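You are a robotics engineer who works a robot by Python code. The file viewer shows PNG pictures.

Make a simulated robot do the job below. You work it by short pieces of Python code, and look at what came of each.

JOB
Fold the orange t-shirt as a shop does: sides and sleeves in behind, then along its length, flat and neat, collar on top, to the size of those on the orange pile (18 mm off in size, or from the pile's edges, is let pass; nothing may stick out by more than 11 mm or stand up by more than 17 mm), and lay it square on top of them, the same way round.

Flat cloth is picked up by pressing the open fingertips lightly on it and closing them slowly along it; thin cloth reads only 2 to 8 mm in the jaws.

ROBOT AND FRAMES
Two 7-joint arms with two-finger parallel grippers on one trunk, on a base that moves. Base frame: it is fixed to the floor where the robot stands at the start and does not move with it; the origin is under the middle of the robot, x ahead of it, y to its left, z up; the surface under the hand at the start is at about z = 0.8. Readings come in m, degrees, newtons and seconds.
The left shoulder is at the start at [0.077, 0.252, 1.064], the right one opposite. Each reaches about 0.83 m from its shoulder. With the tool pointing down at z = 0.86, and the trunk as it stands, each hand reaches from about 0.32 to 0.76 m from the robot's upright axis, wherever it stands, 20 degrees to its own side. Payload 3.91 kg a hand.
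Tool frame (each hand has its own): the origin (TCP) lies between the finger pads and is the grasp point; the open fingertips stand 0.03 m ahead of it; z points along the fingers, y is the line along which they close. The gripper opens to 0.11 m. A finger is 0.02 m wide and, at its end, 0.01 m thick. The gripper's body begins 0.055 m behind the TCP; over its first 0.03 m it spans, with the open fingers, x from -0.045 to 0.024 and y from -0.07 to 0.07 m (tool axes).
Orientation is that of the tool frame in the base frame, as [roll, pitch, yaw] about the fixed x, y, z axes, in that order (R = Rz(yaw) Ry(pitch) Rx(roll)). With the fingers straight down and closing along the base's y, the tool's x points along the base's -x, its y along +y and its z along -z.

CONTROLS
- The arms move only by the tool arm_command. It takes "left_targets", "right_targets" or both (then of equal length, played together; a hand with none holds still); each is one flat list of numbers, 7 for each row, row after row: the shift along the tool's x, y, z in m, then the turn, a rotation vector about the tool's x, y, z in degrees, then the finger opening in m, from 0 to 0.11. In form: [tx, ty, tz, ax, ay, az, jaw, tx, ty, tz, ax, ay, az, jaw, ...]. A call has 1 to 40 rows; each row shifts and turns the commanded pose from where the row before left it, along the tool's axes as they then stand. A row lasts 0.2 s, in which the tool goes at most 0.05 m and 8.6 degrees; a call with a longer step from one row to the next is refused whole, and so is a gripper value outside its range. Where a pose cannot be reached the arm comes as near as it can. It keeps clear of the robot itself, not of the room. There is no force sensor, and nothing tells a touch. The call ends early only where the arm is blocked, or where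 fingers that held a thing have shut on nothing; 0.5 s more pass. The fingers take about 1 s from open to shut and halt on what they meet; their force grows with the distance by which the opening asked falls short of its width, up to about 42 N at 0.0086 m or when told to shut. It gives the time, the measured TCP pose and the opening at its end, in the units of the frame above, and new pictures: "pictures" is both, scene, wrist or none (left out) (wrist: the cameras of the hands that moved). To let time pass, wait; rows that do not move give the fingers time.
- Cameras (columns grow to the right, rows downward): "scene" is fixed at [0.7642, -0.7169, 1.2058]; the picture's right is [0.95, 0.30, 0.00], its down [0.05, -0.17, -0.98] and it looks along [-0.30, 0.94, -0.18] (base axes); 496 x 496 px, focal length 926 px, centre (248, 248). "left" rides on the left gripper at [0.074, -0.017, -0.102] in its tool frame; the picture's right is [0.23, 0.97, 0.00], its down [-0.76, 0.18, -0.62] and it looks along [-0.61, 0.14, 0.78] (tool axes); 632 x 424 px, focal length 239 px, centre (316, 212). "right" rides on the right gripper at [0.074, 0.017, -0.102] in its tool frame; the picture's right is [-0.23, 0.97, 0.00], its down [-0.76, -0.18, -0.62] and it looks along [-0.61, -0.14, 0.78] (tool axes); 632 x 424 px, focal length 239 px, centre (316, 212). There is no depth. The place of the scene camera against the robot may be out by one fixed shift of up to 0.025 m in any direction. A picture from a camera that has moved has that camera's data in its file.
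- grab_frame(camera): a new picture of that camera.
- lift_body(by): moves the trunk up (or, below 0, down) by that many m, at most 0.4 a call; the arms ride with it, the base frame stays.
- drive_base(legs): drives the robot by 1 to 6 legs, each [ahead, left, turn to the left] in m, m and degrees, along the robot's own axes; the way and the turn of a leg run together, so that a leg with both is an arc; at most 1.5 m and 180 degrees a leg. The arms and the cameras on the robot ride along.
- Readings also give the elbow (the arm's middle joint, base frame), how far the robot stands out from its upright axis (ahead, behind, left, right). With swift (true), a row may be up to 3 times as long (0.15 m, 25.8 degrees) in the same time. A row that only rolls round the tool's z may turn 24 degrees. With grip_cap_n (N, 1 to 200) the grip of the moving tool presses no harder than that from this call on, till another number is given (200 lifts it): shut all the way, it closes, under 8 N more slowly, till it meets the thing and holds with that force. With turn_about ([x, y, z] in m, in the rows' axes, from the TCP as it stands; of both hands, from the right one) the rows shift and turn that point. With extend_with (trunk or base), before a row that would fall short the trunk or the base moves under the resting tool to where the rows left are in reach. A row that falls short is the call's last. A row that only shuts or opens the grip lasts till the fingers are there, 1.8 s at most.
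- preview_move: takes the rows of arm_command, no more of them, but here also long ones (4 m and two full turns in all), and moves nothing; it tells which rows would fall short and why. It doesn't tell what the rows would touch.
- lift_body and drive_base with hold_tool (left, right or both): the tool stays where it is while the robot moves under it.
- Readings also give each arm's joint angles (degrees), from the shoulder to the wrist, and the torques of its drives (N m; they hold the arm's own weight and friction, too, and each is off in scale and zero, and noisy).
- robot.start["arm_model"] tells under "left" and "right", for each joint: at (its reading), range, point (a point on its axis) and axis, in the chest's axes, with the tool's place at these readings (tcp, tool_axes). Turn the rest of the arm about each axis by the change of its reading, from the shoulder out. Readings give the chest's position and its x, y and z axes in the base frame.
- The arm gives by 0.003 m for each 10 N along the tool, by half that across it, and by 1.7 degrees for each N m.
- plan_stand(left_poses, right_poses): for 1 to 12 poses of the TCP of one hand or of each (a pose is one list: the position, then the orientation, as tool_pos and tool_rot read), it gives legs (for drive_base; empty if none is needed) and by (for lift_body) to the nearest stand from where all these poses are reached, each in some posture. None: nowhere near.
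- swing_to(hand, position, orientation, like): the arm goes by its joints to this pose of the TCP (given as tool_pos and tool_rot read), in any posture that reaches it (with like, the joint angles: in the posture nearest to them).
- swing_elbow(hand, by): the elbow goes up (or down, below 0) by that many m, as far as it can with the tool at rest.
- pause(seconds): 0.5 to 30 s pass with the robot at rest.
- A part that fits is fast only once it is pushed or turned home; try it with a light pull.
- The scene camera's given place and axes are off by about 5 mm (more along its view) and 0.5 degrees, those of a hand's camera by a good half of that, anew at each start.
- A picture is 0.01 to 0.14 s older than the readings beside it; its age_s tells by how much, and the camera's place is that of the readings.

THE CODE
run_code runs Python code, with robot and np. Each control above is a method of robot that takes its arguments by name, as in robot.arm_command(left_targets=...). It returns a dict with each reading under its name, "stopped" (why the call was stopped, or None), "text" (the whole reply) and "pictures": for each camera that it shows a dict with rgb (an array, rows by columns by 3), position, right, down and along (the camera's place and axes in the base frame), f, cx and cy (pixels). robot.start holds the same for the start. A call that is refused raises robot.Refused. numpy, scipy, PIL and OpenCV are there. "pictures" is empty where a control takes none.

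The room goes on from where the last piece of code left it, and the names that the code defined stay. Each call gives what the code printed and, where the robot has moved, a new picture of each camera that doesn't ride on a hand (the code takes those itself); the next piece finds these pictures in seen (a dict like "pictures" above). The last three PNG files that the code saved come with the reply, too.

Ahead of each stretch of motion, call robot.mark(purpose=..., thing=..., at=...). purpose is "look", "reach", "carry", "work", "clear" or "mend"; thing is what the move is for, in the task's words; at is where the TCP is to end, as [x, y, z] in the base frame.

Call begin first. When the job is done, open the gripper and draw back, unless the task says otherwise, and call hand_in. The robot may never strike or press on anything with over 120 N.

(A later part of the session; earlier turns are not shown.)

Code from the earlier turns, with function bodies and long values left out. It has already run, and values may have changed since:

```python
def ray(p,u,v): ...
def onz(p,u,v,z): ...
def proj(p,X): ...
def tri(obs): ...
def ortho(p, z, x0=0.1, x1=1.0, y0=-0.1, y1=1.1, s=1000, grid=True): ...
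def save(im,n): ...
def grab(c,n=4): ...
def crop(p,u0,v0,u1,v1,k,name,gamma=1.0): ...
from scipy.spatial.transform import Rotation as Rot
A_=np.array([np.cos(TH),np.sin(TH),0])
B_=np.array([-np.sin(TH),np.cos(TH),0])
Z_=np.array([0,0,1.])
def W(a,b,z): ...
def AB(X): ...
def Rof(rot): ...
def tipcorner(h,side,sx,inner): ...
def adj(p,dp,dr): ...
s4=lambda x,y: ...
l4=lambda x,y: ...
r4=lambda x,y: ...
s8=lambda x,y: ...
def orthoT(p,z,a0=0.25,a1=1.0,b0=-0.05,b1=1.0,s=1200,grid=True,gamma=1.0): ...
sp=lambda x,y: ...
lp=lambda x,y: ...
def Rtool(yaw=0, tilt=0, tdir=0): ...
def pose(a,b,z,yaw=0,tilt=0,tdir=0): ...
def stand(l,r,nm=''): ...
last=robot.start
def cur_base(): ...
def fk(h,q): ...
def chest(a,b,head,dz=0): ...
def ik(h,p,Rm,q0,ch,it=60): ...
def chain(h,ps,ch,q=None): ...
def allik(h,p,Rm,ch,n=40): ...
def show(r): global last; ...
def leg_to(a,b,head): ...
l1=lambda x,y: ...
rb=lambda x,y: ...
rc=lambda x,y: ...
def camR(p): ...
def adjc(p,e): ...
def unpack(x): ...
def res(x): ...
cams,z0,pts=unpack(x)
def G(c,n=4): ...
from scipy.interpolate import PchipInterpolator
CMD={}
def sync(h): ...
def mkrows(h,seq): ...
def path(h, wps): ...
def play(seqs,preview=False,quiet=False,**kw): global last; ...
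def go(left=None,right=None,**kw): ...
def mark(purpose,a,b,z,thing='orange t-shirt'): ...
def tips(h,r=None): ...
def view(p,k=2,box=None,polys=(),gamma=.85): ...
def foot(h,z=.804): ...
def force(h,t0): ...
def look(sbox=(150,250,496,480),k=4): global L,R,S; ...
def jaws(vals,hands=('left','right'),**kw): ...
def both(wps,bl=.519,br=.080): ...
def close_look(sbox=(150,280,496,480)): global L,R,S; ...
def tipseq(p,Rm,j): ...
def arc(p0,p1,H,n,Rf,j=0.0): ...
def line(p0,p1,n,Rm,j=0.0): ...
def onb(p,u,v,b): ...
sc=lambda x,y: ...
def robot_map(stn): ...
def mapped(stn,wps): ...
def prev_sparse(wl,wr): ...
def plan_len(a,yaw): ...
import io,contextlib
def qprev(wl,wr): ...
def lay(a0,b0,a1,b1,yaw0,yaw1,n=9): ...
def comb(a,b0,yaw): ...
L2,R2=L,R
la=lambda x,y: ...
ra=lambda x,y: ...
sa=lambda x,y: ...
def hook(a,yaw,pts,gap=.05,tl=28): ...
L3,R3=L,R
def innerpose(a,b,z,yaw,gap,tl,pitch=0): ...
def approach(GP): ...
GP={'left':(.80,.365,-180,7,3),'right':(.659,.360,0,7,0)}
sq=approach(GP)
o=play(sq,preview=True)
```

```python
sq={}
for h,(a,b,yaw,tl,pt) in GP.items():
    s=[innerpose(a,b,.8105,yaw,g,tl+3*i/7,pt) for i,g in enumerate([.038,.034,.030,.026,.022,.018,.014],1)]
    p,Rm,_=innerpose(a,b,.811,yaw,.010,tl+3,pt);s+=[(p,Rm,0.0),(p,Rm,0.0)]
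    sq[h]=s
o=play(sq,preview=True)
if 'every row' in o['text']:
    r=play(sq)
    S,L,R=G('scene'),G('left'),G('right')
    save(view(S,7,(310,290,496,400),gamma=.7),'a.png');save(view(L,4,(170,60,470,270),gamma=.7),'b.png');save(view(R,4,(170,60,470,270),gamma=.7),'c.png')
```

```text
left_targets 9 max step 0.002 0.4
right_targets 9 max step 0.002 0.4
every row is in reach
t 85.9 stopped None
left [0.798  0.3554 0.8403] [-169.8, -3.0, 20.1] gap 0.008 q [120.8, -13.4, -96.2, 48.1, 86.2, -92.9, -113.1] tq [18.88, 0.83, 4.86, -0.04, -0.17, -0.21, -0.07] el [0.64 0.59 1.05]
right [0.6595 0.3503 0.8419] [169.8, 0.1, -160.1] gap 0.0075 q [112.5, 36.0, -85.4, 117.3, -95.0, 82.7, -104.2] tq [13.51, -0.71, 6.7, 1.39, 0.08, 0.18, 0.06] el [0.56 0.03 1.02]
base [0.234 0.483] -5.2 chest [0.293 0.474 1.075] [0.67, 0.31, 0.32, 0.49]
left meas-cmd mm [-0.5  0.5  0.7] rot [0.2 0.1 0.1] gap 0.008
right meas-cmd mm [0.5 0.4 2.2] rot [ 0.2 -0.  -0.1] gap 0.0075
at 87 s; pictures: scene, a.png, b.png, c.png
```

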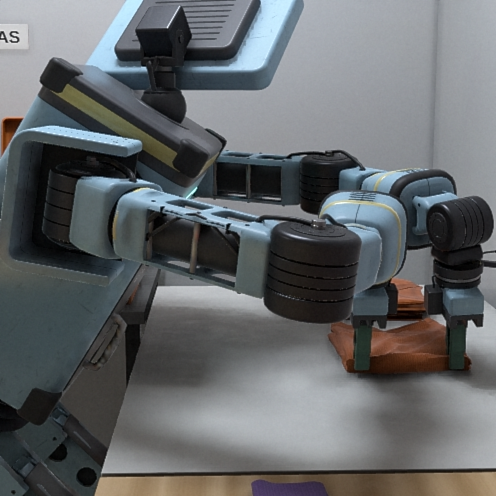

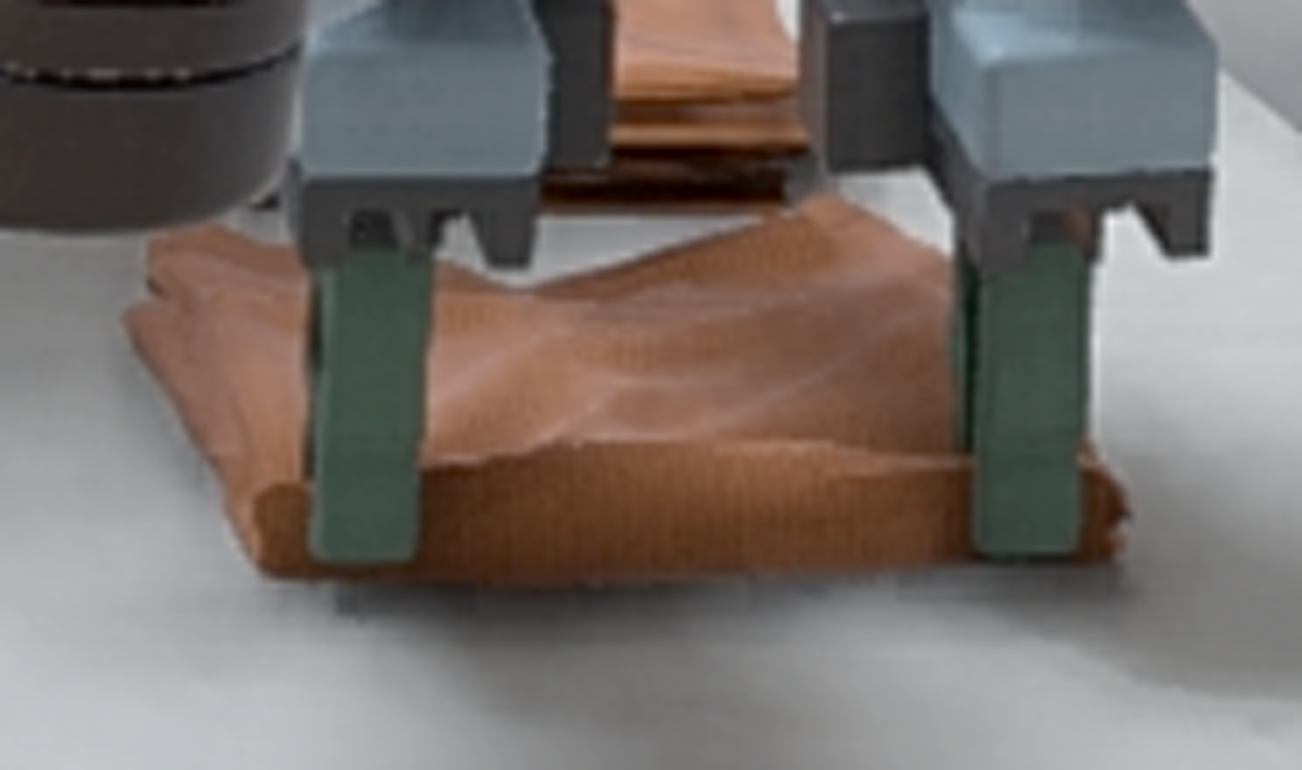

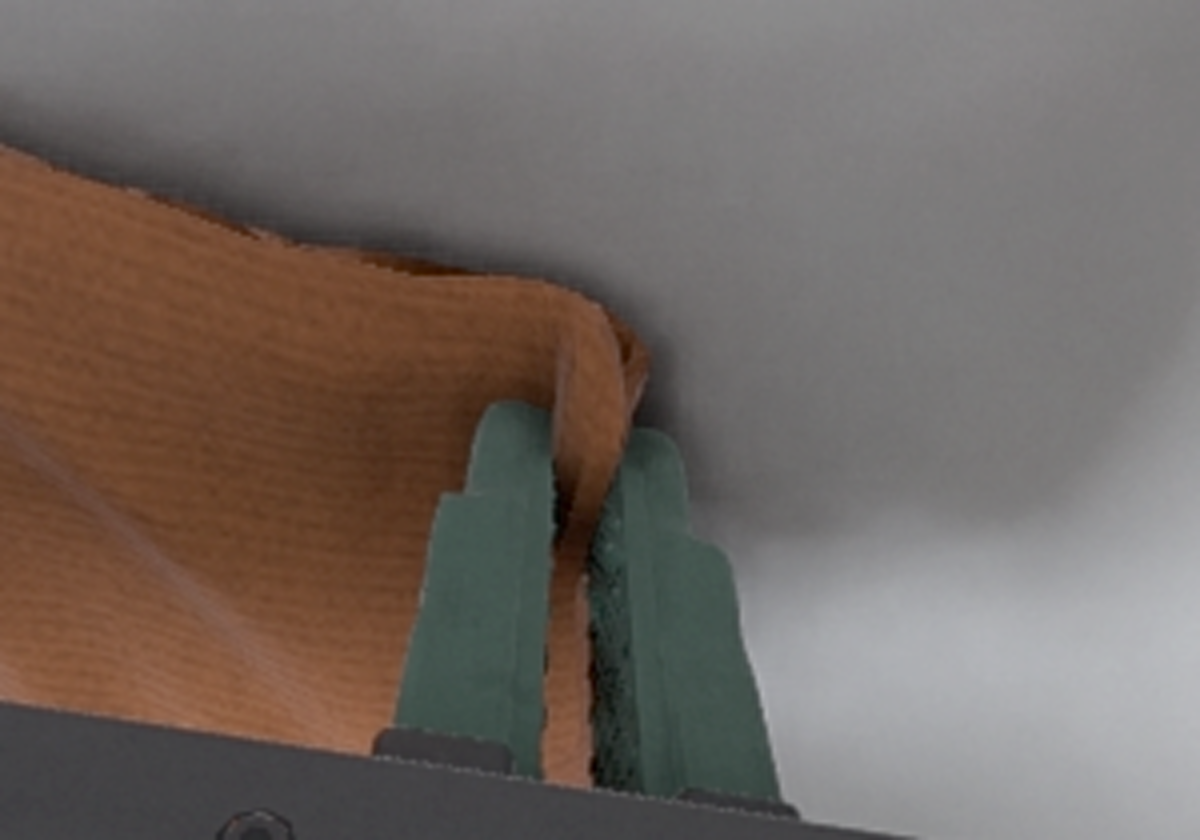

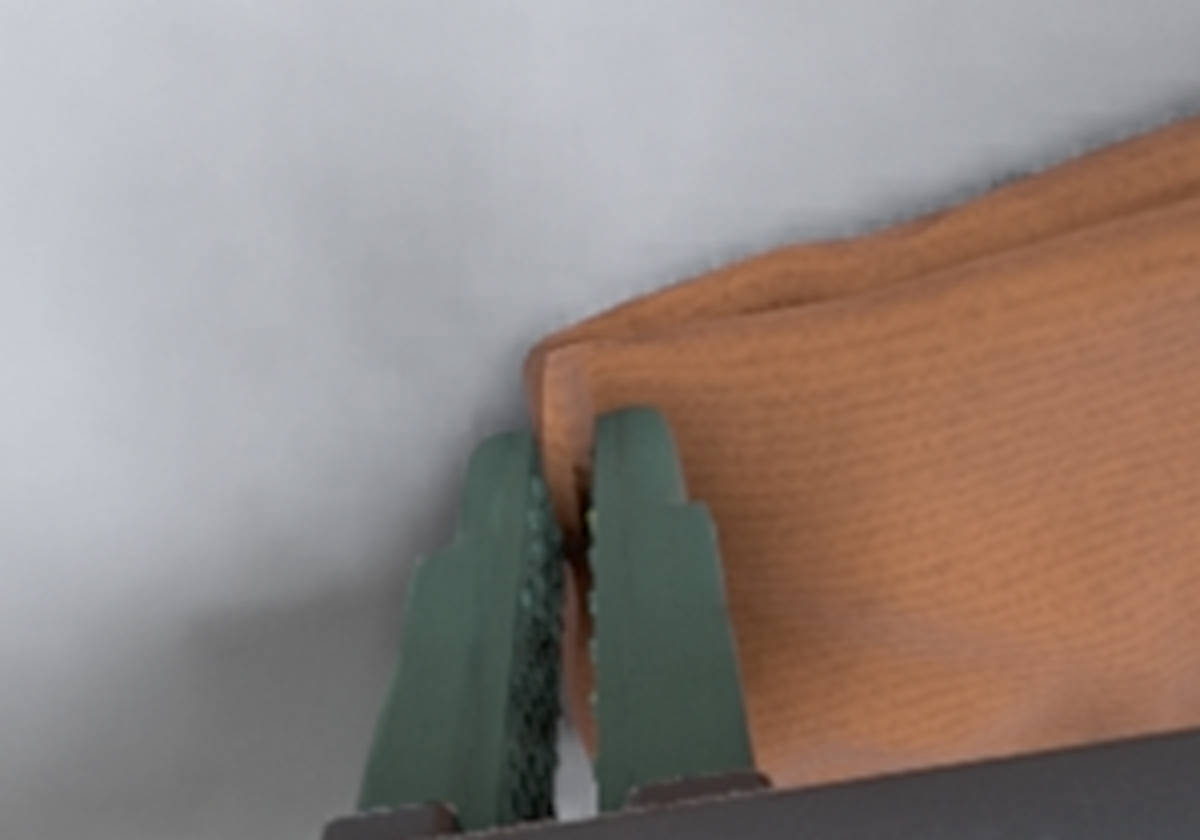

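```python
h2=lambda x,y:(x/2,y/2)
for n,obs in[('collarR',[(L2,*h2(249,90)),(L3,*h2(498,128)),(S,*sp(1240,284))]),('collarL',[(L3,*h2(316,70)),(R2,*h2(1133,473)),(R3,*h2(912,402)),(S,*sp(1143,180))]),
 ('hemR',[(L2,*h2(420,190)),(R2,*h2(840,497)),(R3,*h2(722,491)),(L3,*h2(605,225))]),
 ('w farR',[(R2,*h2(1055,222)),(R3,*h2(820,205)),(S,*sp(497,234))]),('w farL',[(L2,*h2(172,443)),(R2,*h2(1222,175)),(R3,*h2(903,160)),(L3,*h2(393,393))]),
 ('w nearL',[(R3,*h2(927,2)),(L3,*h2(394,454)),(S,*sp(235,168))])]:
    X,e=tri(obs);print(n,np.round(AB(X),4),e)
ims=[orthoT(p,.832,.56,.88,0.6,.9,1700,gamma=.7) for p in(L2,R2,L3,R3,cams['L1'],cams['L'])]
save(np.vstack([np.hstack(ims[:3]),np.hstack(ims[3:])]),'a.png')
```

```text
collarR [0.8451 0.6956 0.8304] [array([-0.2, -0.7]), array([ 0.4, -0.2]), array([-0.3, -0.1])]
collarL [0.8457 0.8047 0.8305] [array([-2.2, -1.7]), array([-2. , -0.4]), array([0.1, 0.3]), array([-0.8,  0.2])]
hemR [0.8215 0.6458 0.8266] [array([-3.3, -0.1]), array([-2.8, -1.4]), array([-0.8,  1.3]), array([-2.6, -1. ])]
w farR [0.6798 0.7276 0.8357] [array([-1.2, -0. ]), array([ 1. , -0.1]), array([-0. ,  0.1])]
w farL [0.6771 0.7761 0.8383] [array([0.6, 0.6]), array([-4.5,  0.1]), array([ 0.9, -0.5]), array([-1.5, -0.8])]
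w nearL [0.6222 0.7787 0.8416] [array([-1.5,  2.6]), array([-0.3, -0.2]), array([-0.8, -0.3])]
at 87 s; pictures: a.png
```

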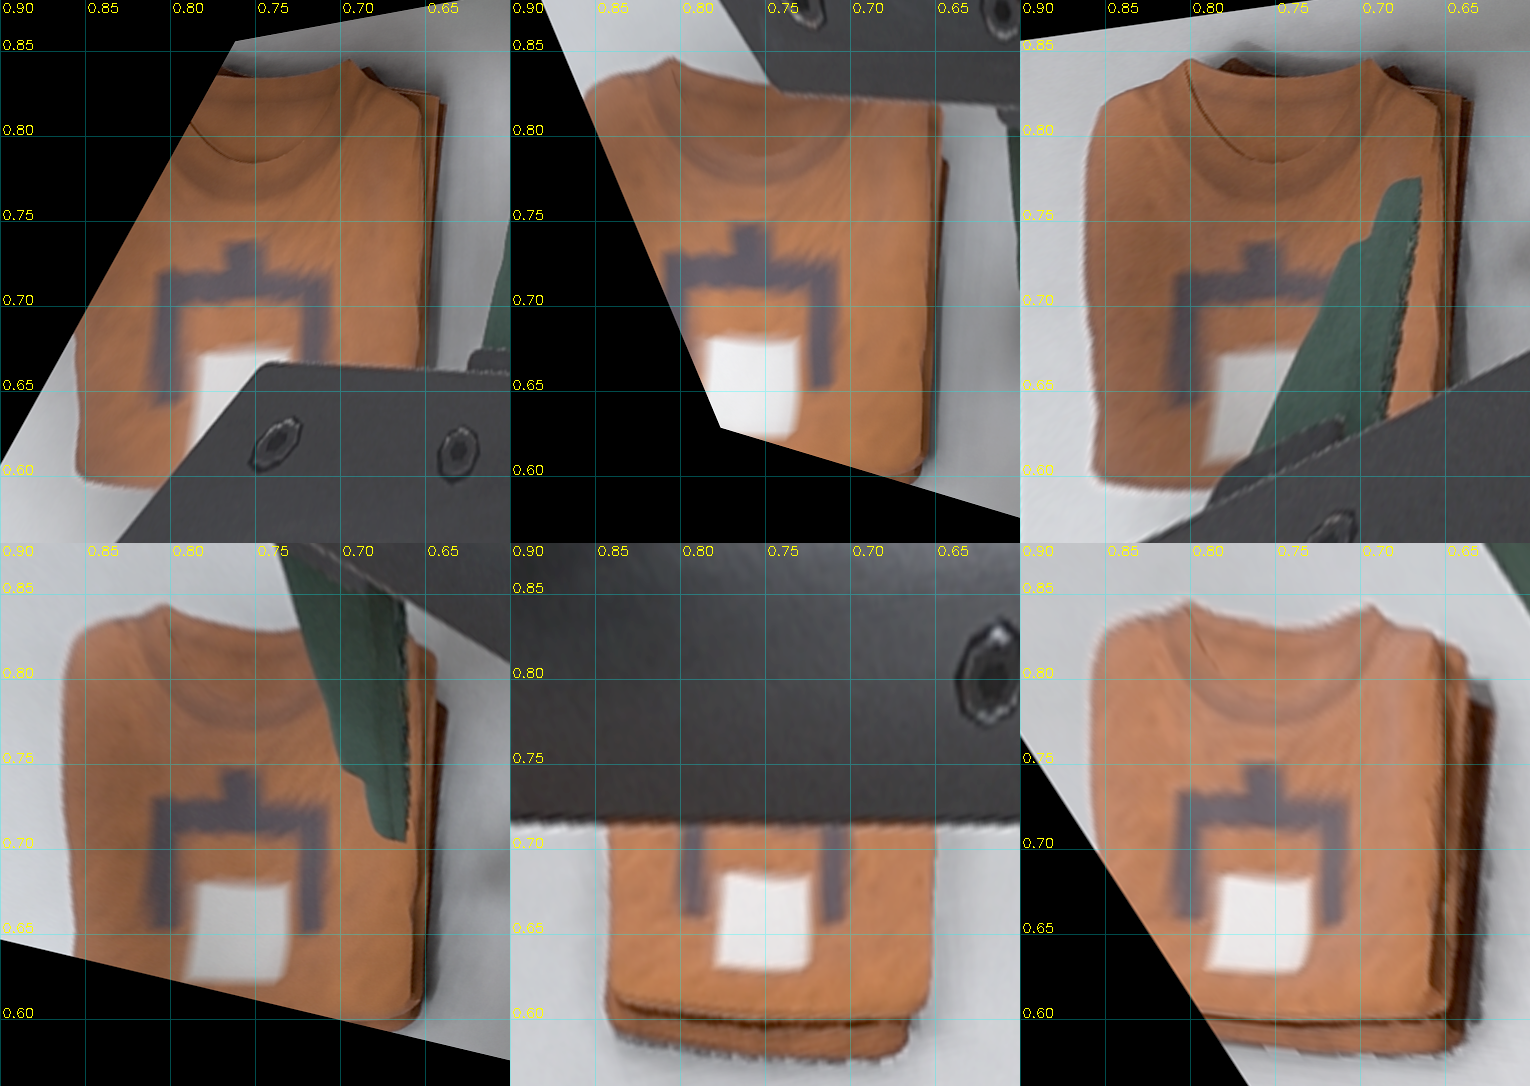

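```python
def tipof(h): p,Rm,_=CMD[h];return AB(p+0.03*Rm[:,2])
print(tipof('left'),tipof('right'))
HS=np.linalg.norm((tipof('left')-tipof('right'))[:2])/2;print(HS)
def bar(a,b,z,psi,tau,j=0.0,hs=None,splay=0):
    # tips at the middle (a,b,z) +- hs; tau>0: fingers lean toward the chest side
    out={};hs=hs or HS
    for h,s,y0 in(('left',1,-180),('right',-1,0)):
        Rm=Rtool(y0+psi,tau,psi-90)
        p=W(a+s*hs*np.cos(np.radians(psi)),b+s*hs*np.sin(np.radians(psi)),z)
        out[h]=(p-0.03*Rm[:,2],Rm,j)
    return out
def bars(lst,stn=None):
    m=robot_map(stn) if stn else (lambda p,Rm:(p,Rm))
    o={'left':[],'right':[]}
    for args in lst:
        for h,(p,Rm,j) in bar(*args).items(): o[h].append((*m(p,Rm),j))
    return o
def cat(*ss): return {h:sum([s[h] for s in ss],[]) for h in('left','right')}
def qp(sq):
    with contextlib.redirect_stdout(io.StringIO()): o=play(sq,preview=True)
    return o['text']
A1=bars([(.728,.39,.89,2,-5),(.72,.47,1.05,2,0),(.72,.52,1.09,25,10),(.74,.55,1.09,55,25)])
print(qp(A1))
for s3 in[(.2,.485,20),(.21,.485,15),(.2,.485,25),(.18,.485,25),(.23,.48,10)]:
  for t1,t2 in[(35,35),(40,25),(40,45)]:
    C=bars([(.85,.749,1.085,89,t1),(.74,.749,.98,89,(t1+t2)/2),(.615,.749,.86,89,t2)],s3)
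    t=qp(cat(A1,C));print(s3,t1,t2,' | '.join(x[:105] for x in t.split('\n')))
```

```text
[0.80004544 0.36007596 0.81013295] [0.659      0.35507596 0.81013176]
0.07056701815658448
every row is in reach
(0.2, 0.485, 20) 35 35 right hand would fall short: row 5, 6 (row 5: joint 7 at its end (1 is at the shoulder); short by 0.121 m
(0.2, 0.485, 20) 40 25 right hand would fall short: row 5, 6 (row 5: joint 7 at its end (1 is at the shoulder); short by 0.111 m
(0.2, 0.485, 20) 40 45 right hand would fall short: row 5, 6, 7 (row 5: joint 7 at its end (1 is at the shoulder); short by 0.11
(0.21, 0.485, 15) 35 35 right hand would fall short: row 5, 6, 7 (row 5: joint 7 at its end (1 is at the shoulder); short by 0.11
(0.21, 0.485, 15) 40 25 right hand would fall short: row 5, 6 (row 5: joint 7 at its end (1 is at the shoulder); short by 0.106 m
(0.21, 0.485, 15) 40 45 right hand would fall short: row 5, 6 (row 5: joint 7 at its end (1 is at the shoulder); short by 0.106 m
(0.2, 0.485, 25) 35 35 right hand would fall short: row 5, 6 (row 5: joint 7 at its end (1 is at the shoulder); short by 0.114 m
(0.2, 0.485, 25) 40 25 right hand would fall short: row 5, 6 (row 5: joint 7 at its end (1 is at the shoulder); short by 0.103 m
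(0.2, 0.485, 25) 40 45 right hand would fall short: row 5, 6 (row 5: joint 7 at its end (1 is at the shoulder); short by 0.103 m
(0.18, 0.485, 25) 35 35 right hand would fall short: row 5, 6 (row 5: joint 7 at its end (1 is at the shoulder); short by 0.139 m
(0.18, 0.485, 25) 40 25 right hand would fall short: row 5, 6 (row 5: joint 7 at its end (1 is at the shoulder); short by 0.126 m
(0.18, 0.485, 25) 40 45 right hand would fall short: row 5, 6 (row 5: joint 7 at its end (1 is at the shoulder); short by 0.126 m
(0.23, 0.48, 10) 35 35 left hand would fall short: row 7 (row 7: joint 4 at its end (1 is at the shoulder); short by 0.018 m and | right hand would fall short: row 5, 6 (row 5: joint 7 at its end (1 is at the shoulder); short by 0.102 m
(0.23, 0.48, 10) 40 25 right hand would fall short: row 5, 6 (row 5: joint 7 at its end (1 is at the shoulder); short by 0.096 m
(0.23, 0.48, 10) 40 45 left hand would fall short: row 7 (row 7: joint 4 at its end (1 is at the shoulder); short by 0.056 m and | right hand would fall short: row 5, 6, 7 (row 5: joint 7 at its end (1 is at the shoulder); short by 0.09
at 91 s; pictures: scene
```

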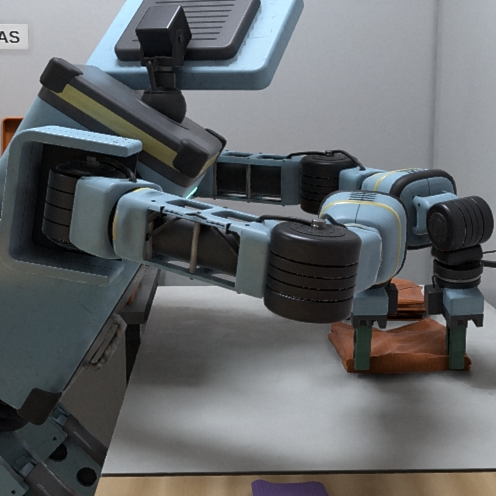

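```python
A0=bars([(.728,.39,.89,2,-5),(.72,.47,1.05,2,0),(.72,.52,1.09,20,20),(.74,.55,1.09,45,50)])
print(qp(A0))
def short(t): return ' | '.join(x.replace('hand would fall short','').replace(' (1 is at the shoulder)','')[:80] for x in t.split('\n'))
for s3 in[(.2,.485,20),(.14,.485,20),(.14,.485,30),(.08,.485,25),(.08,.485,15)]:
  for t1,t2 in[(60,50),(75,50),(75,35),(85,60)]:
    C=bars([(.85,.749,1.085,89,t1),(.79,.749,1.03,89,t1*.8+t2*.2),(.73,.749,.97,89,(t1+t2)/2),(.67,.749,.91,89,t1*.25+t2*.75),(.615,.749,.86,89,t2)],s3)
    print(s3,t1,t2,short(qp(cat(A0,C))))
```

```text
right hand would fall short: row 4 (row 4: the arm would meet the robot's body; short by 0.025 m and 35.0 degrees; no clear posture reaches the last pose from here; it does with the base 0.071 m ahead and 0.071 to the left and the trunk moved by 0.15; with extend_with the robot looks for a place from which the rows are in reach)
(0.2, 0.485, 20) 60 50 right : row 4, 5 (row 4: the arm would meet the robot's body; short by 0.025 m a
(0.2, 0.485, 20) 75 50 right : row 4, 5 (row 4: the arm would meet the robot's body; short by 0.025 m a
(0.2, 0.485, 20) 75 35 right : row 4, 5 (row 4: the arm would meet the robot's body; short by 0.025 m a
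(0.2, 0.485, 20) 85 60 right : row 4, 5 (row 4: the arm would meet the robot's body; short by 0.025 m a
(0.14, 0.485, 20) 60 50 right : row 4, 5 (row 4: the arm would meet the robot's body; short by 0.025 m a
(0.14, 0.485, 20) 75 50 right : row 4, 5 (row 4: the arm would meet the robot's body; short by 0.025 m a
(0.14, 0.485, 20) 75 35 right : row 4, 5 (row 4: the arm would meet the robot's body; short by 0.025 m a
(0.14, 0.485, 20) 85 60 right : row 4, 5 (row 4: the arm would meet the robot's body; short by 0.025 m a
(0.14, 0.485, 30) 60 50 right : row 4, 5 (row 4: the arm would meet the robot's body; short by 0.025 m a
(0.14, 0.485, 30) 75 50 right : row 4, 5 (row 4: the arm would meet the robot's body; short by 0.025 m a
(0.14, 0.485, 30) 75 35 right : row 4, 5 (row 4: the arm would meet the robot's body; short by 0.025 m a
(0.14, 0.485, 30) 85 60 right : row 4, 5 (row 4: the arm would meet the robot's body; short by 0.025 m a
(0.08, 0.485, 25) 60 50 right : row 4, 5 (row 4: the arm would meet the robot's body; short by 0.025 m a
(0.08, 0.485, 25) 75 50 right : row 4, 5 (row 4: the arm would meet the robot's body; short by 0.025 m a
(0.08, 0.485, 25) 75 35 right : row 4, 5 (row 4: the arm would meet the robot's body; short by 0.025 m a
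(0.08, 0.485, 25) 85 60 right : row 4, 5 (row 4: the arm would meet the robot's body; short by 0.025 m a
(0.08, 0.485, 15) 60 50 right : row 4, 5, 6 (row 4: the arm would meet the robot's body; short by 0.025 
(0.08, 0.485, 15) 75 50 right : row 4, 5 (row 4: the arm would meet the robot's body; short by 0.025 m a
(0.08, 0.485, 15) 75 35 right : row 4, 5 (row 4: the arm would meet the robot's body; short by 0.025 m a
(0.08, 0.485, 15) 85 60 right : row 4, 5 (row 4: the arm would meet the robot's body; short by 0.025 m a
at 95 s; pictures: scene
```

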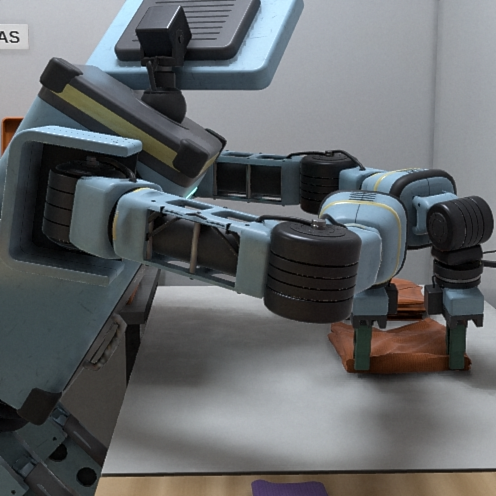

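```python
A0=bars([(.728,.39,.89,2,-5),(.72,.46,1.04,2,0),(.725,.46,1.10,25,5),(.77,.44,1.10,48,22)])
print(qp(A0))
for s3 in[(.2,.485,25),(.2,.485,20),(.17,.485,25),(.17,.485,30),(.14,.485,30)]:
  for t1,t2 in[(55,35),(65,35),(65,45),(75,50)]:
    C=bars([(.80,.73,1.10,85,t1*.75),(.85,.749,1.085,89,t1),(.79,.749,1.03,89,t1*.8+t2*.2),(.73,.749,.97,89,(t1+t2)/2),(.67,.749,.91,89,t1*.25+t2*.75),(.615,.749,.86,89,t2)],s3)
    print(s3,t1,t2,short(qp(cat(A0,C))))
```

```text
every row is in reach
(0.2, 0.485, 25) 55 35 every row is in reach
(0.2, 0.485, 25) 65 35 every row is in reach
(0.2, 0.485, 25) 65 45 every row is in reach
(0.2, 0.485, 25) 75 50 every row is in reach
(0.2, 0.485, 20) 55 35 right : row 5, 6 (row 5: joint 7 at its end; short by 0.027 m and 6.0 degrees; t
(0.2, 0.485, 20) 65 35 every row is in reach
(0.2, 0.485, 20) 65 45 every row is in reach
(0.2, 0.485, 20) 75 50 every row is in reach
(0.17, 0.485, 25) 55 35 right : row 5, 6 (row 5: joint 7 at its end; short by 0.037 m and 5.0 degrees; t
(0.17, 0.485, 25) 65 35 every row is in reach
(0.17, 0.485, 25) 65 45 every row is in reach
(0.17, 0.485, 25) 75 50 every row is in reach
(0.17, 0.485, 30) 55 35 right : row 5, 6 (row 5: joint 7 at its end; short by 0.021 m and 2.0 degrees; t
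(0.17, 0.485, 30) 65 35 every row is in reach
(0.17, 0.485, 30) 65 45 every row is in reach
(0.17, 0.485, 30) 75 50 every row is in reach
(0.14, 0.485, 30) 55 35 right : row 5, 6 (row 5: joint 7 at its end; short by 0.066 m and 7.0 degrees; t
(0.14, 0.485, 30) 65 35 every row is in reach
(0.14, 0.485, 30) 65 45 every row is in reach
(0.14, 0.485, 30) 75 50 every row is in reach
at 100 s; pictures: scene
```

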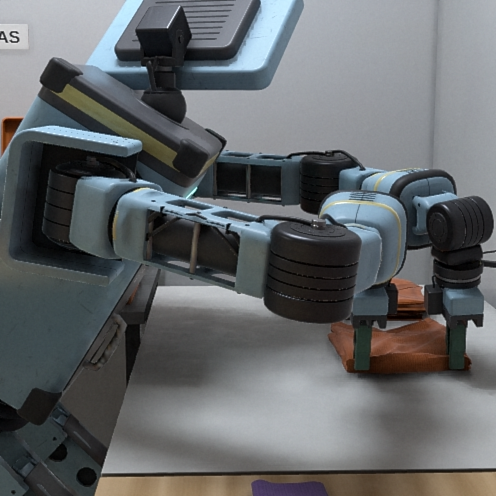

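```python
Sx=cams['S']
def ona(p,u,v,a):
    o,d=ray(p,u,v);return AB(o+d*(a-o@A_)/(d@A_))
print('table front',AB(onz(Sx,143,311,.80)),'box front bottom',AB(onz(Sx,131,305,.80)))
bf=AB(onz(Sx,131,305,.80));rim=onb(Sx,131,281,bf[1]);print('rim',rim)
back=AB(onz(Sx,143,254,rim[2]));print('back rim',back,'lid top',onb(Sx,143,118,back[1]),ona(Sx,144,118,back[0]))
for s3,t1,t2 in[((.18,.485,22),68,50),((.2,.46,20),68,45),((.2,.43,20),68,45),((.16,.42,25),70,45),((.2,.485,20),65,35)]:
    ch=chest(*s3);qL=last['left_joint angles'];qR=last['right_joint angles'];print(s3)
    for args in[(.80,.73,1.10,85,t1*.75),(.85,.749,1.085,89,t1),(.73,.749,.97,89,(t1+t2)/2),(.615,.749,.86,89,t2)]:
        o=bar(*args);qL,e,er,el=ik('left',o['left'][0],o['left'][1],qL,ch);qR,e2,er2,el2=ik('right',o['right'][0],o['right'][1],qR,ch)
        print('  ',np.round(qL).astype(int),round(e,3),np.round(el,2),np.round(qR).astype(int),round(e2,3),np.round(el2,2))
```

```text
table front [0.30896099 0.75690046 0.8       ] box front bottom [0.28176772 0.80714356 0.8       ]
rim [0.28280911 0.80714356 0.84728347]
back rim [0.2815414  1.10516369 0.84728347] lid top [0.28753438 1.10516369 1.14900209] [0.2815414  1.20612267 1.14607521]
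(0.18, 0.485, 22)
   [132  26 -74  85  69 -68 -55] 0.0 [0.4  0.97 1.13] [ 158    8 -107   85 -104   91 -170] 0.0 [0.61 0.37 1.25]
   [124  27 -74  87  46 -53 -44] 0.0 [0.4  0.98 1.08] [ 156    5 -117   85 -122   83 -165] 0.0 [0.61 0.38 1.24]
   [114  43 -76 115  41 -62 -33] 0.0 [0.32 1.03 1.03] [ 150    1 -115  103 -117   93 -146] 0.0 [0.62 0.41 1.21]
   [102  55 -81 134  33 -66 -26] 0.0 [0.25 1.06 0.99] [ 142   -9 -115  110 -113   96 -128] 0.0 [0.6  0.47 1.16]
(0.2, 0.46, 20)
   [132  34 -73  91  71 -69 -55] 0.0 [0.4  0.97 1.12] [ 158    1 -105   80 -103   92 -170] 0.0 [0.61 0.37 1.25]
   [123  35 -73  93  47 -54 -44] 0.0 [0.4  0.98 1.07] [ 155   -2 -115   80 -120   84 -165] 0.0 [0.61 0.38 1.23]
   [114  51 -75 119  46 -62 -36] 0.0 [0.32 1.03 1.04] [ 150   -5 -112   96 -114   93 -148] 0.0 [0.62 0.4  1.21]
   [103  63 -79 136  42 -65 -31] 0.0 [0.25 1.05 1.01] [ 140  -13 -111  103 -110   95 -133] 0.0 [0.61 0.45 1.15]
(0.2, 0.43, 20)
   [131  37 -73  89  72 -68 -60] 0.0 [0.39 0.95 1.12] [ 158   -5 -108   71 -100   89 -170] 0.0 [0.59 0.37 1.25]
   [122  38 -72  91  50 -51 -49] 0.0 [0.39 0.96 1.07] [ 154   -7 -116   72 -119   82 -168] 0.0 [0.6  0.38 1.22]
   [113  54 -74 117  49 -59 -41] 0.0 [0.3  1.   1.04] [ 148  -10 -111   89 -114   92 -151] 0.0 [0.61 0.4  1.2 ]
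   [102  67 -78 134  45 -60 -36] 0.0 [0.22 1.02 1.02] [ 138  -17 -110   96 -110   95 -136] 0.0 [0.6  0.44 1.14]
(0.16, 0.42, 25)
   [131  23 -73  72  74 -62 -69] 0.0 [0.36 0.91 1.12] [ 158   -1 -115   70 -100   86 -170] 0.0 [0.57 0.37 1.25]
   [122  24 -73  73  53 -43 -57] 0.0 [0.36 0.91 1.07] [ 153   -3 -121   70 -121   80 -168] 0.0 [0.58 0.38 1.22]
   [114  41 -74 103  50 -54 -47] 0.0 [0.28 0.97 1.03] [ 148   -4 -115   88 -115   90 -152] 0.0 [0.59 0.4  1.2 ]
   [105  54 -78 121  49 -59 -43] 0.0 [0.21 1.   1.  ] [ 139  -10 -113   95 -111   92 -138] 0.0 [0.59 0.43 1.14]
(0.2, 0.485, 20)
   [133  31 -74  90  71 -72 -53] 0.0 [0.41 0.99 1.13] [ 158    6 -104   84 -102   92 -170] 0.0 [0.62 0.37 1.25]
   [125  32 -74  93  49 -58 -43] 0.0 [0.41 0.99 1.09] [ 156    3 -114   85 -119   84 -166] 0.0 [0.62 0.38 1.24]
   [118  45 -76 117  53 -69 -36] 0.0 [0.35 1.04 1.05] [ 150    1 -109  100 -110   91 -151] 0.0 [0.63 0.4  1.21]
   [110  55 -81 132  55 -74 -31] 0.0 [0.3  1.06 1.02] [ 140   -5 -108  108 -105   90 -136] 0.0 [0.64 0.44 1.16]
at 100 s; pictures: none, as the robot has not moved
```

```python
for s3 in[(.16,.42,25),(.16,.40,28),(.13,.41,28),(.13,.39,32),(.17,.37,30),(.10,.42,25),(.15,.36,35)]:
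  ch=chest(*s3)
  for t1,t2 in[(68,42),(76,45)]:
    C=bars([(.80,.73,1.10,85,t1*.8),(.85,.749,1.085,89,t1),(.79,.749,1.03,89,t1*.8+t2*.2),(.73,.749,.97,89,(t1+t2)/2),(.67,.749,.91,89,t1*.25+t2*.75),(.615,.749,.86,89,t2)],s3)
    o=bar(.615,.749,.86,89,t2);qL,e,er,el=ik('left',o['left'][0],o['left'][1],[110,50,-78,120,50,-60,-40],ch)
    print(s3,t1,t2,np.round(el,2),short(qp(cat(A0,C))))
```

```text
(0.16, 0.42, 25) 68 42 [0.22 1.   1.01] every row is in reach
(0.16, 0.42, 25) 76 45 [0.21 1.   1.01] every row is in reach
(0.16, 0.4, 28) 68 42 [0.2  0.98 1.01] every row is in reach
(0.16, 0.4, 28) 76 45 [0.19 0.98 1.01] every row is in reach
(0.13, 0.41, 28) 68 42 [0.2  0.98 1.01] right : row 5 (row 5: joint 7 at its end; short by 0.053 m and 9.0 degrees; the 
(0.13, 0.41, 28) 76 45 [0.19 0.98 1.  ] every row is in reach
(0.13, 0.39, 32) 68 42 [0.19 0.95 1.01] right : row 5 (row 5: joint 7 at its end; short by 0.037 m and 6.0 degrees; the 
(0.13, 0.39, 32) 76 45 [0.18 0.95 1.  ] every row is in reach
(0.17, 0.37, 30) 68 42 [0.19 0.95 1.01] every row is in reach
(0.17, 0.37, 30) 76 45 [0.18 0.95 1.01] every row is in reach
(0.1, 0.42, 25) 68 42 [0.2  0.98 1.01] right : row 5, 6 (row 5: joint 7 at its end; short by 0.102 m and 15.0 degrees; 
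(0.1, 0.42, 25) 76 45 [0.2  0.98 1.  ] right : row 5 (row 5: joint 7 at its end; short by 0.062 m and 11.0 degrees; the
(0.15, 0.36, 35) 68 42 [0.18 0.92 1.01] every row is in reach
(0.15, 0.36, 35) 76 45 [0.17 0.92 1.01] every row is in reach
at 105 s; pictures: scene
```

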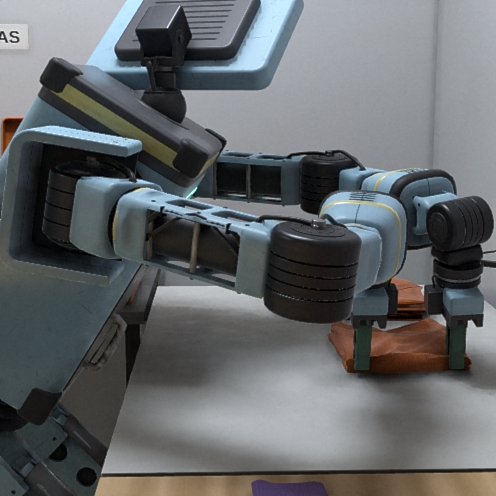

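```python
ST3=(.165,.38,30)
def barpath(start,wps,stn=None):
    T=np.r_[0,np.cumsum([w[0] for w in wps])];f=PchipInterpolator(T,np.array([start]+[w[1:] for w in wps]))
    return bars([tuple(f(t)) for t in range(1,T[-1]+1)],stn)
s0=(.7295,.3576,.8101,2,-10)
sq=barpath(s0,[(4,.728,.375,.88,2,-6),(6,.722,.45,1.05,2,0),(4,.725,.46,1.10,20,3),(5,.76,.445,1.105,45,20)])
o=play(sq,preview=True)
if 'every row' in o['text']:
    mark('carry',.60,.679,.88)
    r=play(sq)
    S,L,R=G('scene',1),G('left',1),G('right',1)
    save(view(S,4,(270,120,496,400),gamma=.7),'a.png');save(view(L,2,gamma=.7),'b.png');save(view(R,2,gamma=.7),'c.png')
```

```text
left_targets 19 max step 0.037 7.0
right_targets 19 max step 0.037 7.0
every row is in reach
t 112.6 stopped None
left [0.8029 0.5029 1.1331] [160.2, 0.1, 65.0] gap 0.0075 q [145.5, 23.5, -80.7, 82.1, 102.0, -92.3, -67.5] tq [19.1, 0.28, 7.13, -2.31, -0.16, 0.15, -0.08] el [0.63 0.8  1.19]
right [0.7036 0.4028 1.133 ] [-160.2, 0.0, -115.2] gap 0.007 q [154.2, 11.1, -85.8, 88.8, -76.1, 109.9, -152.6] tq [15.94, 1.21, 7.53, -2.57, -0.22, 0.64, 0.06] el [0.56 0.16 1.24]
base [0.234 0.483] -5.2 chest [0.294 0.474 1.075] [0.61, 0.31, 0.43, 0.35]
left meas-cmd mm [ 0.3  0.8 -0.1] rot [-0.   0.2 -0. ] gap 0.0075
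right meas-cmd mm [ 0.8  0.5 -0.2] rot [ 0.1  0.2 -0.2] gap 0.007
at 113 s; pictures: scene, a.png, b.png, c.png
```

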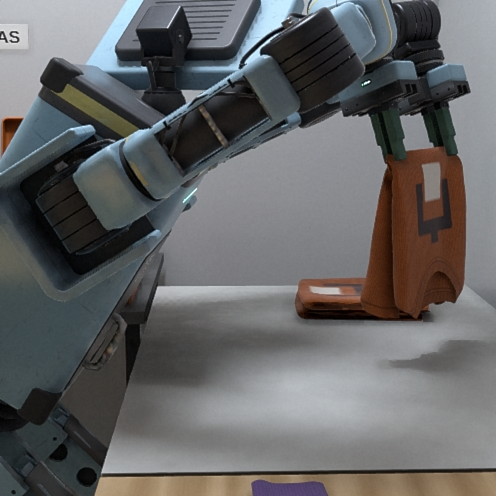

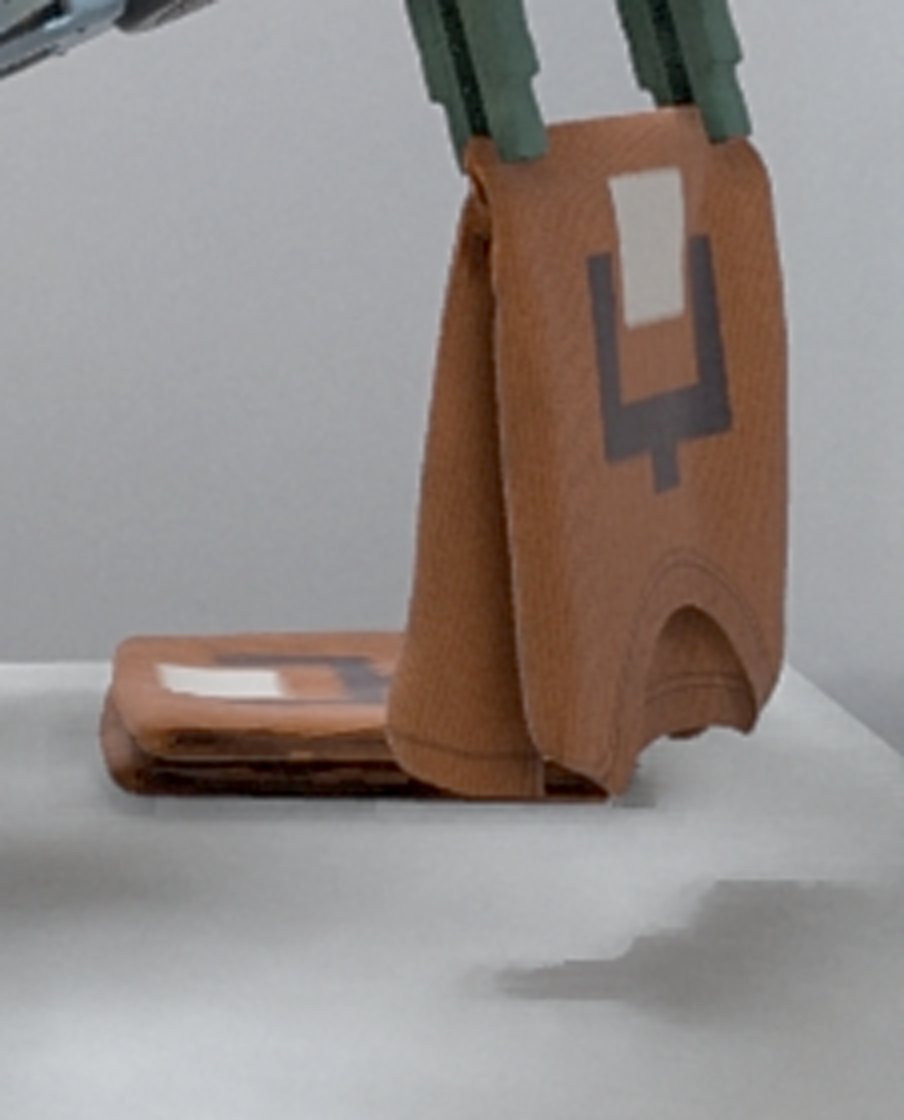

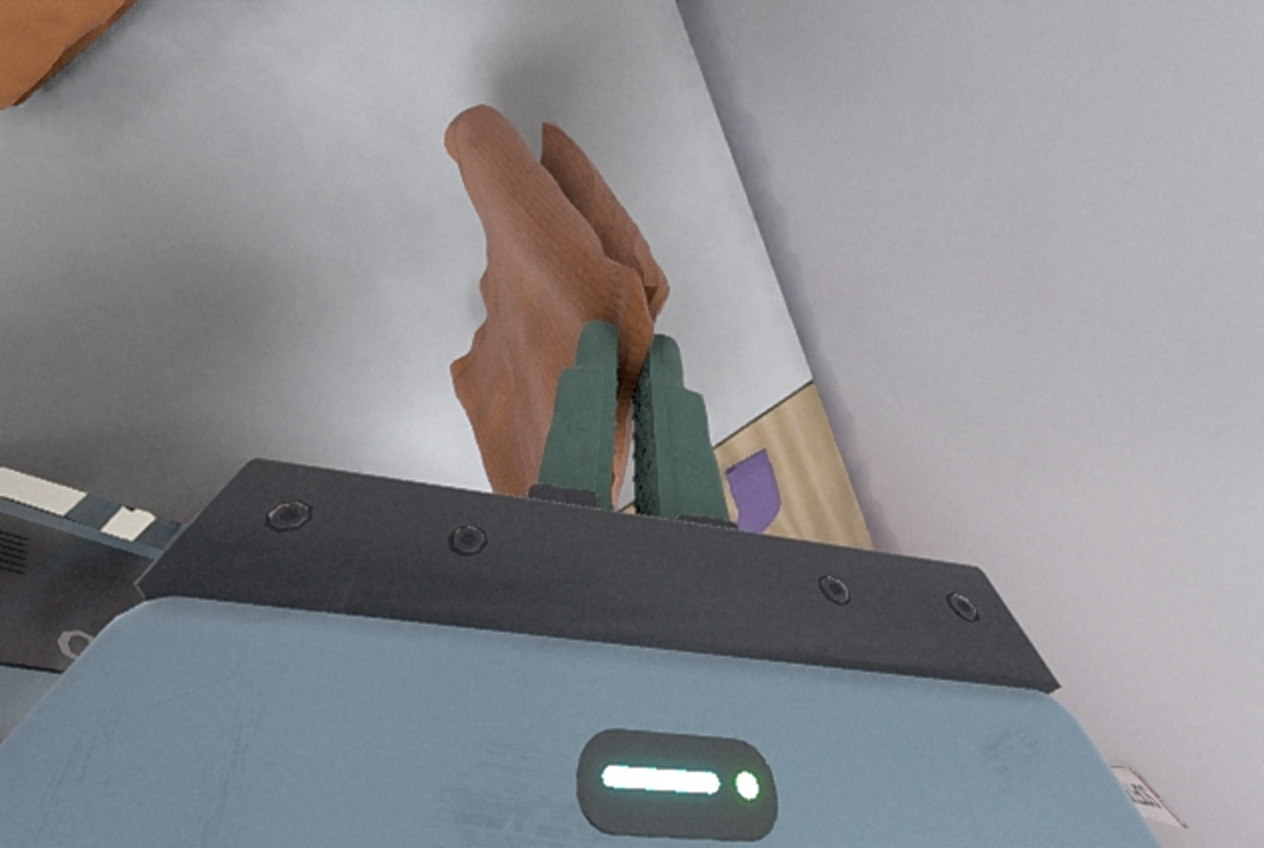

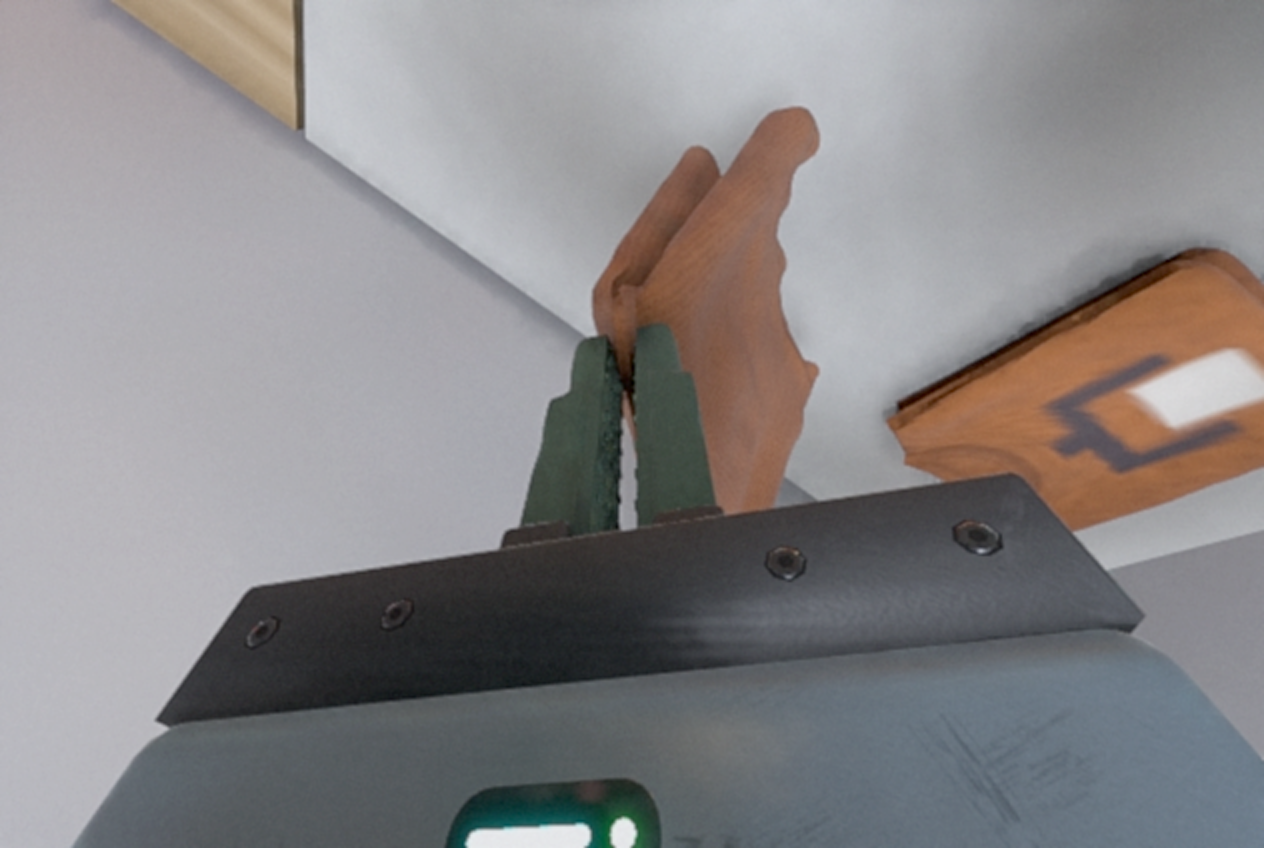

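```python
lg=leg_to(*ST3);print(lg)
r=robot.drive_base(legs=[lg]);show(r)
for h in('left','right'): sync(h);CMD[h][2]=0.0
tl_,tr_=tipof('left'),tipof('right');M=(tl_+tr_)/2;psi=np.degrees(np.arctan2(*(tl_-tr_)[1::-1]));print(M,psi,np.linalg.norm(tl_-tr_)/2)
s1=(*M,psi,20)
sq=barpath(s1,[(7,.74,.715,1.105,84,48),(7,.855,.749,1.10,89,70)])
o=play(sq,preview=True)
if 'every row' in o['text']:
    r=play(sq)
    S,L,R=G('scene',1),G('left',1),G('right',1)
    save(view(S,5,(280,120,496,340),gamma=.7),'a.png');save(view(L,2,gamma=.7),'b.png');save(view(R,2,gamma=.7),'c.png')
```

```text
[-0.09066349674961226, -0.08670783460529176, 35.2]
t 116.3 stopped None
left [0.6198 0.7183 1.1329] [160.2, 0.1, 99.4] gap 0.0075 q [145.5, 23.5, -80.7, 82.1, 102.0, -92.3, -67.7] tq [19.26, 0.07, 6.99, -2.29, -0.2, 0.2, -0.05] el [0.31 0.87 1.19]
right [0.5938 0.5792 1.133 ] [-160.2, 0.1, -80.8] gap 0.0067 q [154.2, 11.0, -85.7, 88.8, -76.1, 109.9, -152.5] tq [15.15, 2.35, 7.36, -2.92, -0.28, 0.55, 0.02] el [0.62 0.3  1.24]
base [0.166 0.379] 29.4 chest [0.216 0.406 1.075] [0.61, 0.31, 0.43, 0.35]
[0.61677932 0.64690441 1.10472362] 79.43575826816246 0.07072582150314165
left_targets 14 max step 0.019 4.6
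right_targets 14 max step 0.021 4.7
every row is in reach
t 119.7 stopped None
left [0.8279 0.8191 1.1102] [110.2, 0.2, 109.0] gap 0.0073 q [128.0, 17.9, -78.9, 59.5, 70.0, -35.8, -70.9] tq [22.75, 1.32, 6.98, 0.68, -0.35, 0.94, -0.04] el [0.35 0.86 1.1 ]
right [0.8255 0.6793 1.1098] [-110.0, -0.2, -70.7] gap 0.0063 q [150.7, -3.3, -118.8, 62.4, -121.3, 81.7, -172.4] tq [20.37, 3.56, 5.25, -4.51, -1.15, 0.58, 0.07] el [0.59 0.38 1.21]
base [0.165 0.379] 29.4 chest [0.216 0.405 1.075] [0.83, 0.31, 0.4, 0.32]
left meas-cmd mm [-0.2 -1.  -0.1] rot [-0.3  0.1 -0. ] gap 0.0073
right meas-cmd mm [-0.1  0.4 -0.5] rot [-0.2 -0.1  0.3] gap 0.0063
at 120 s; pictures: scene, a.png, b.png, c.png
```

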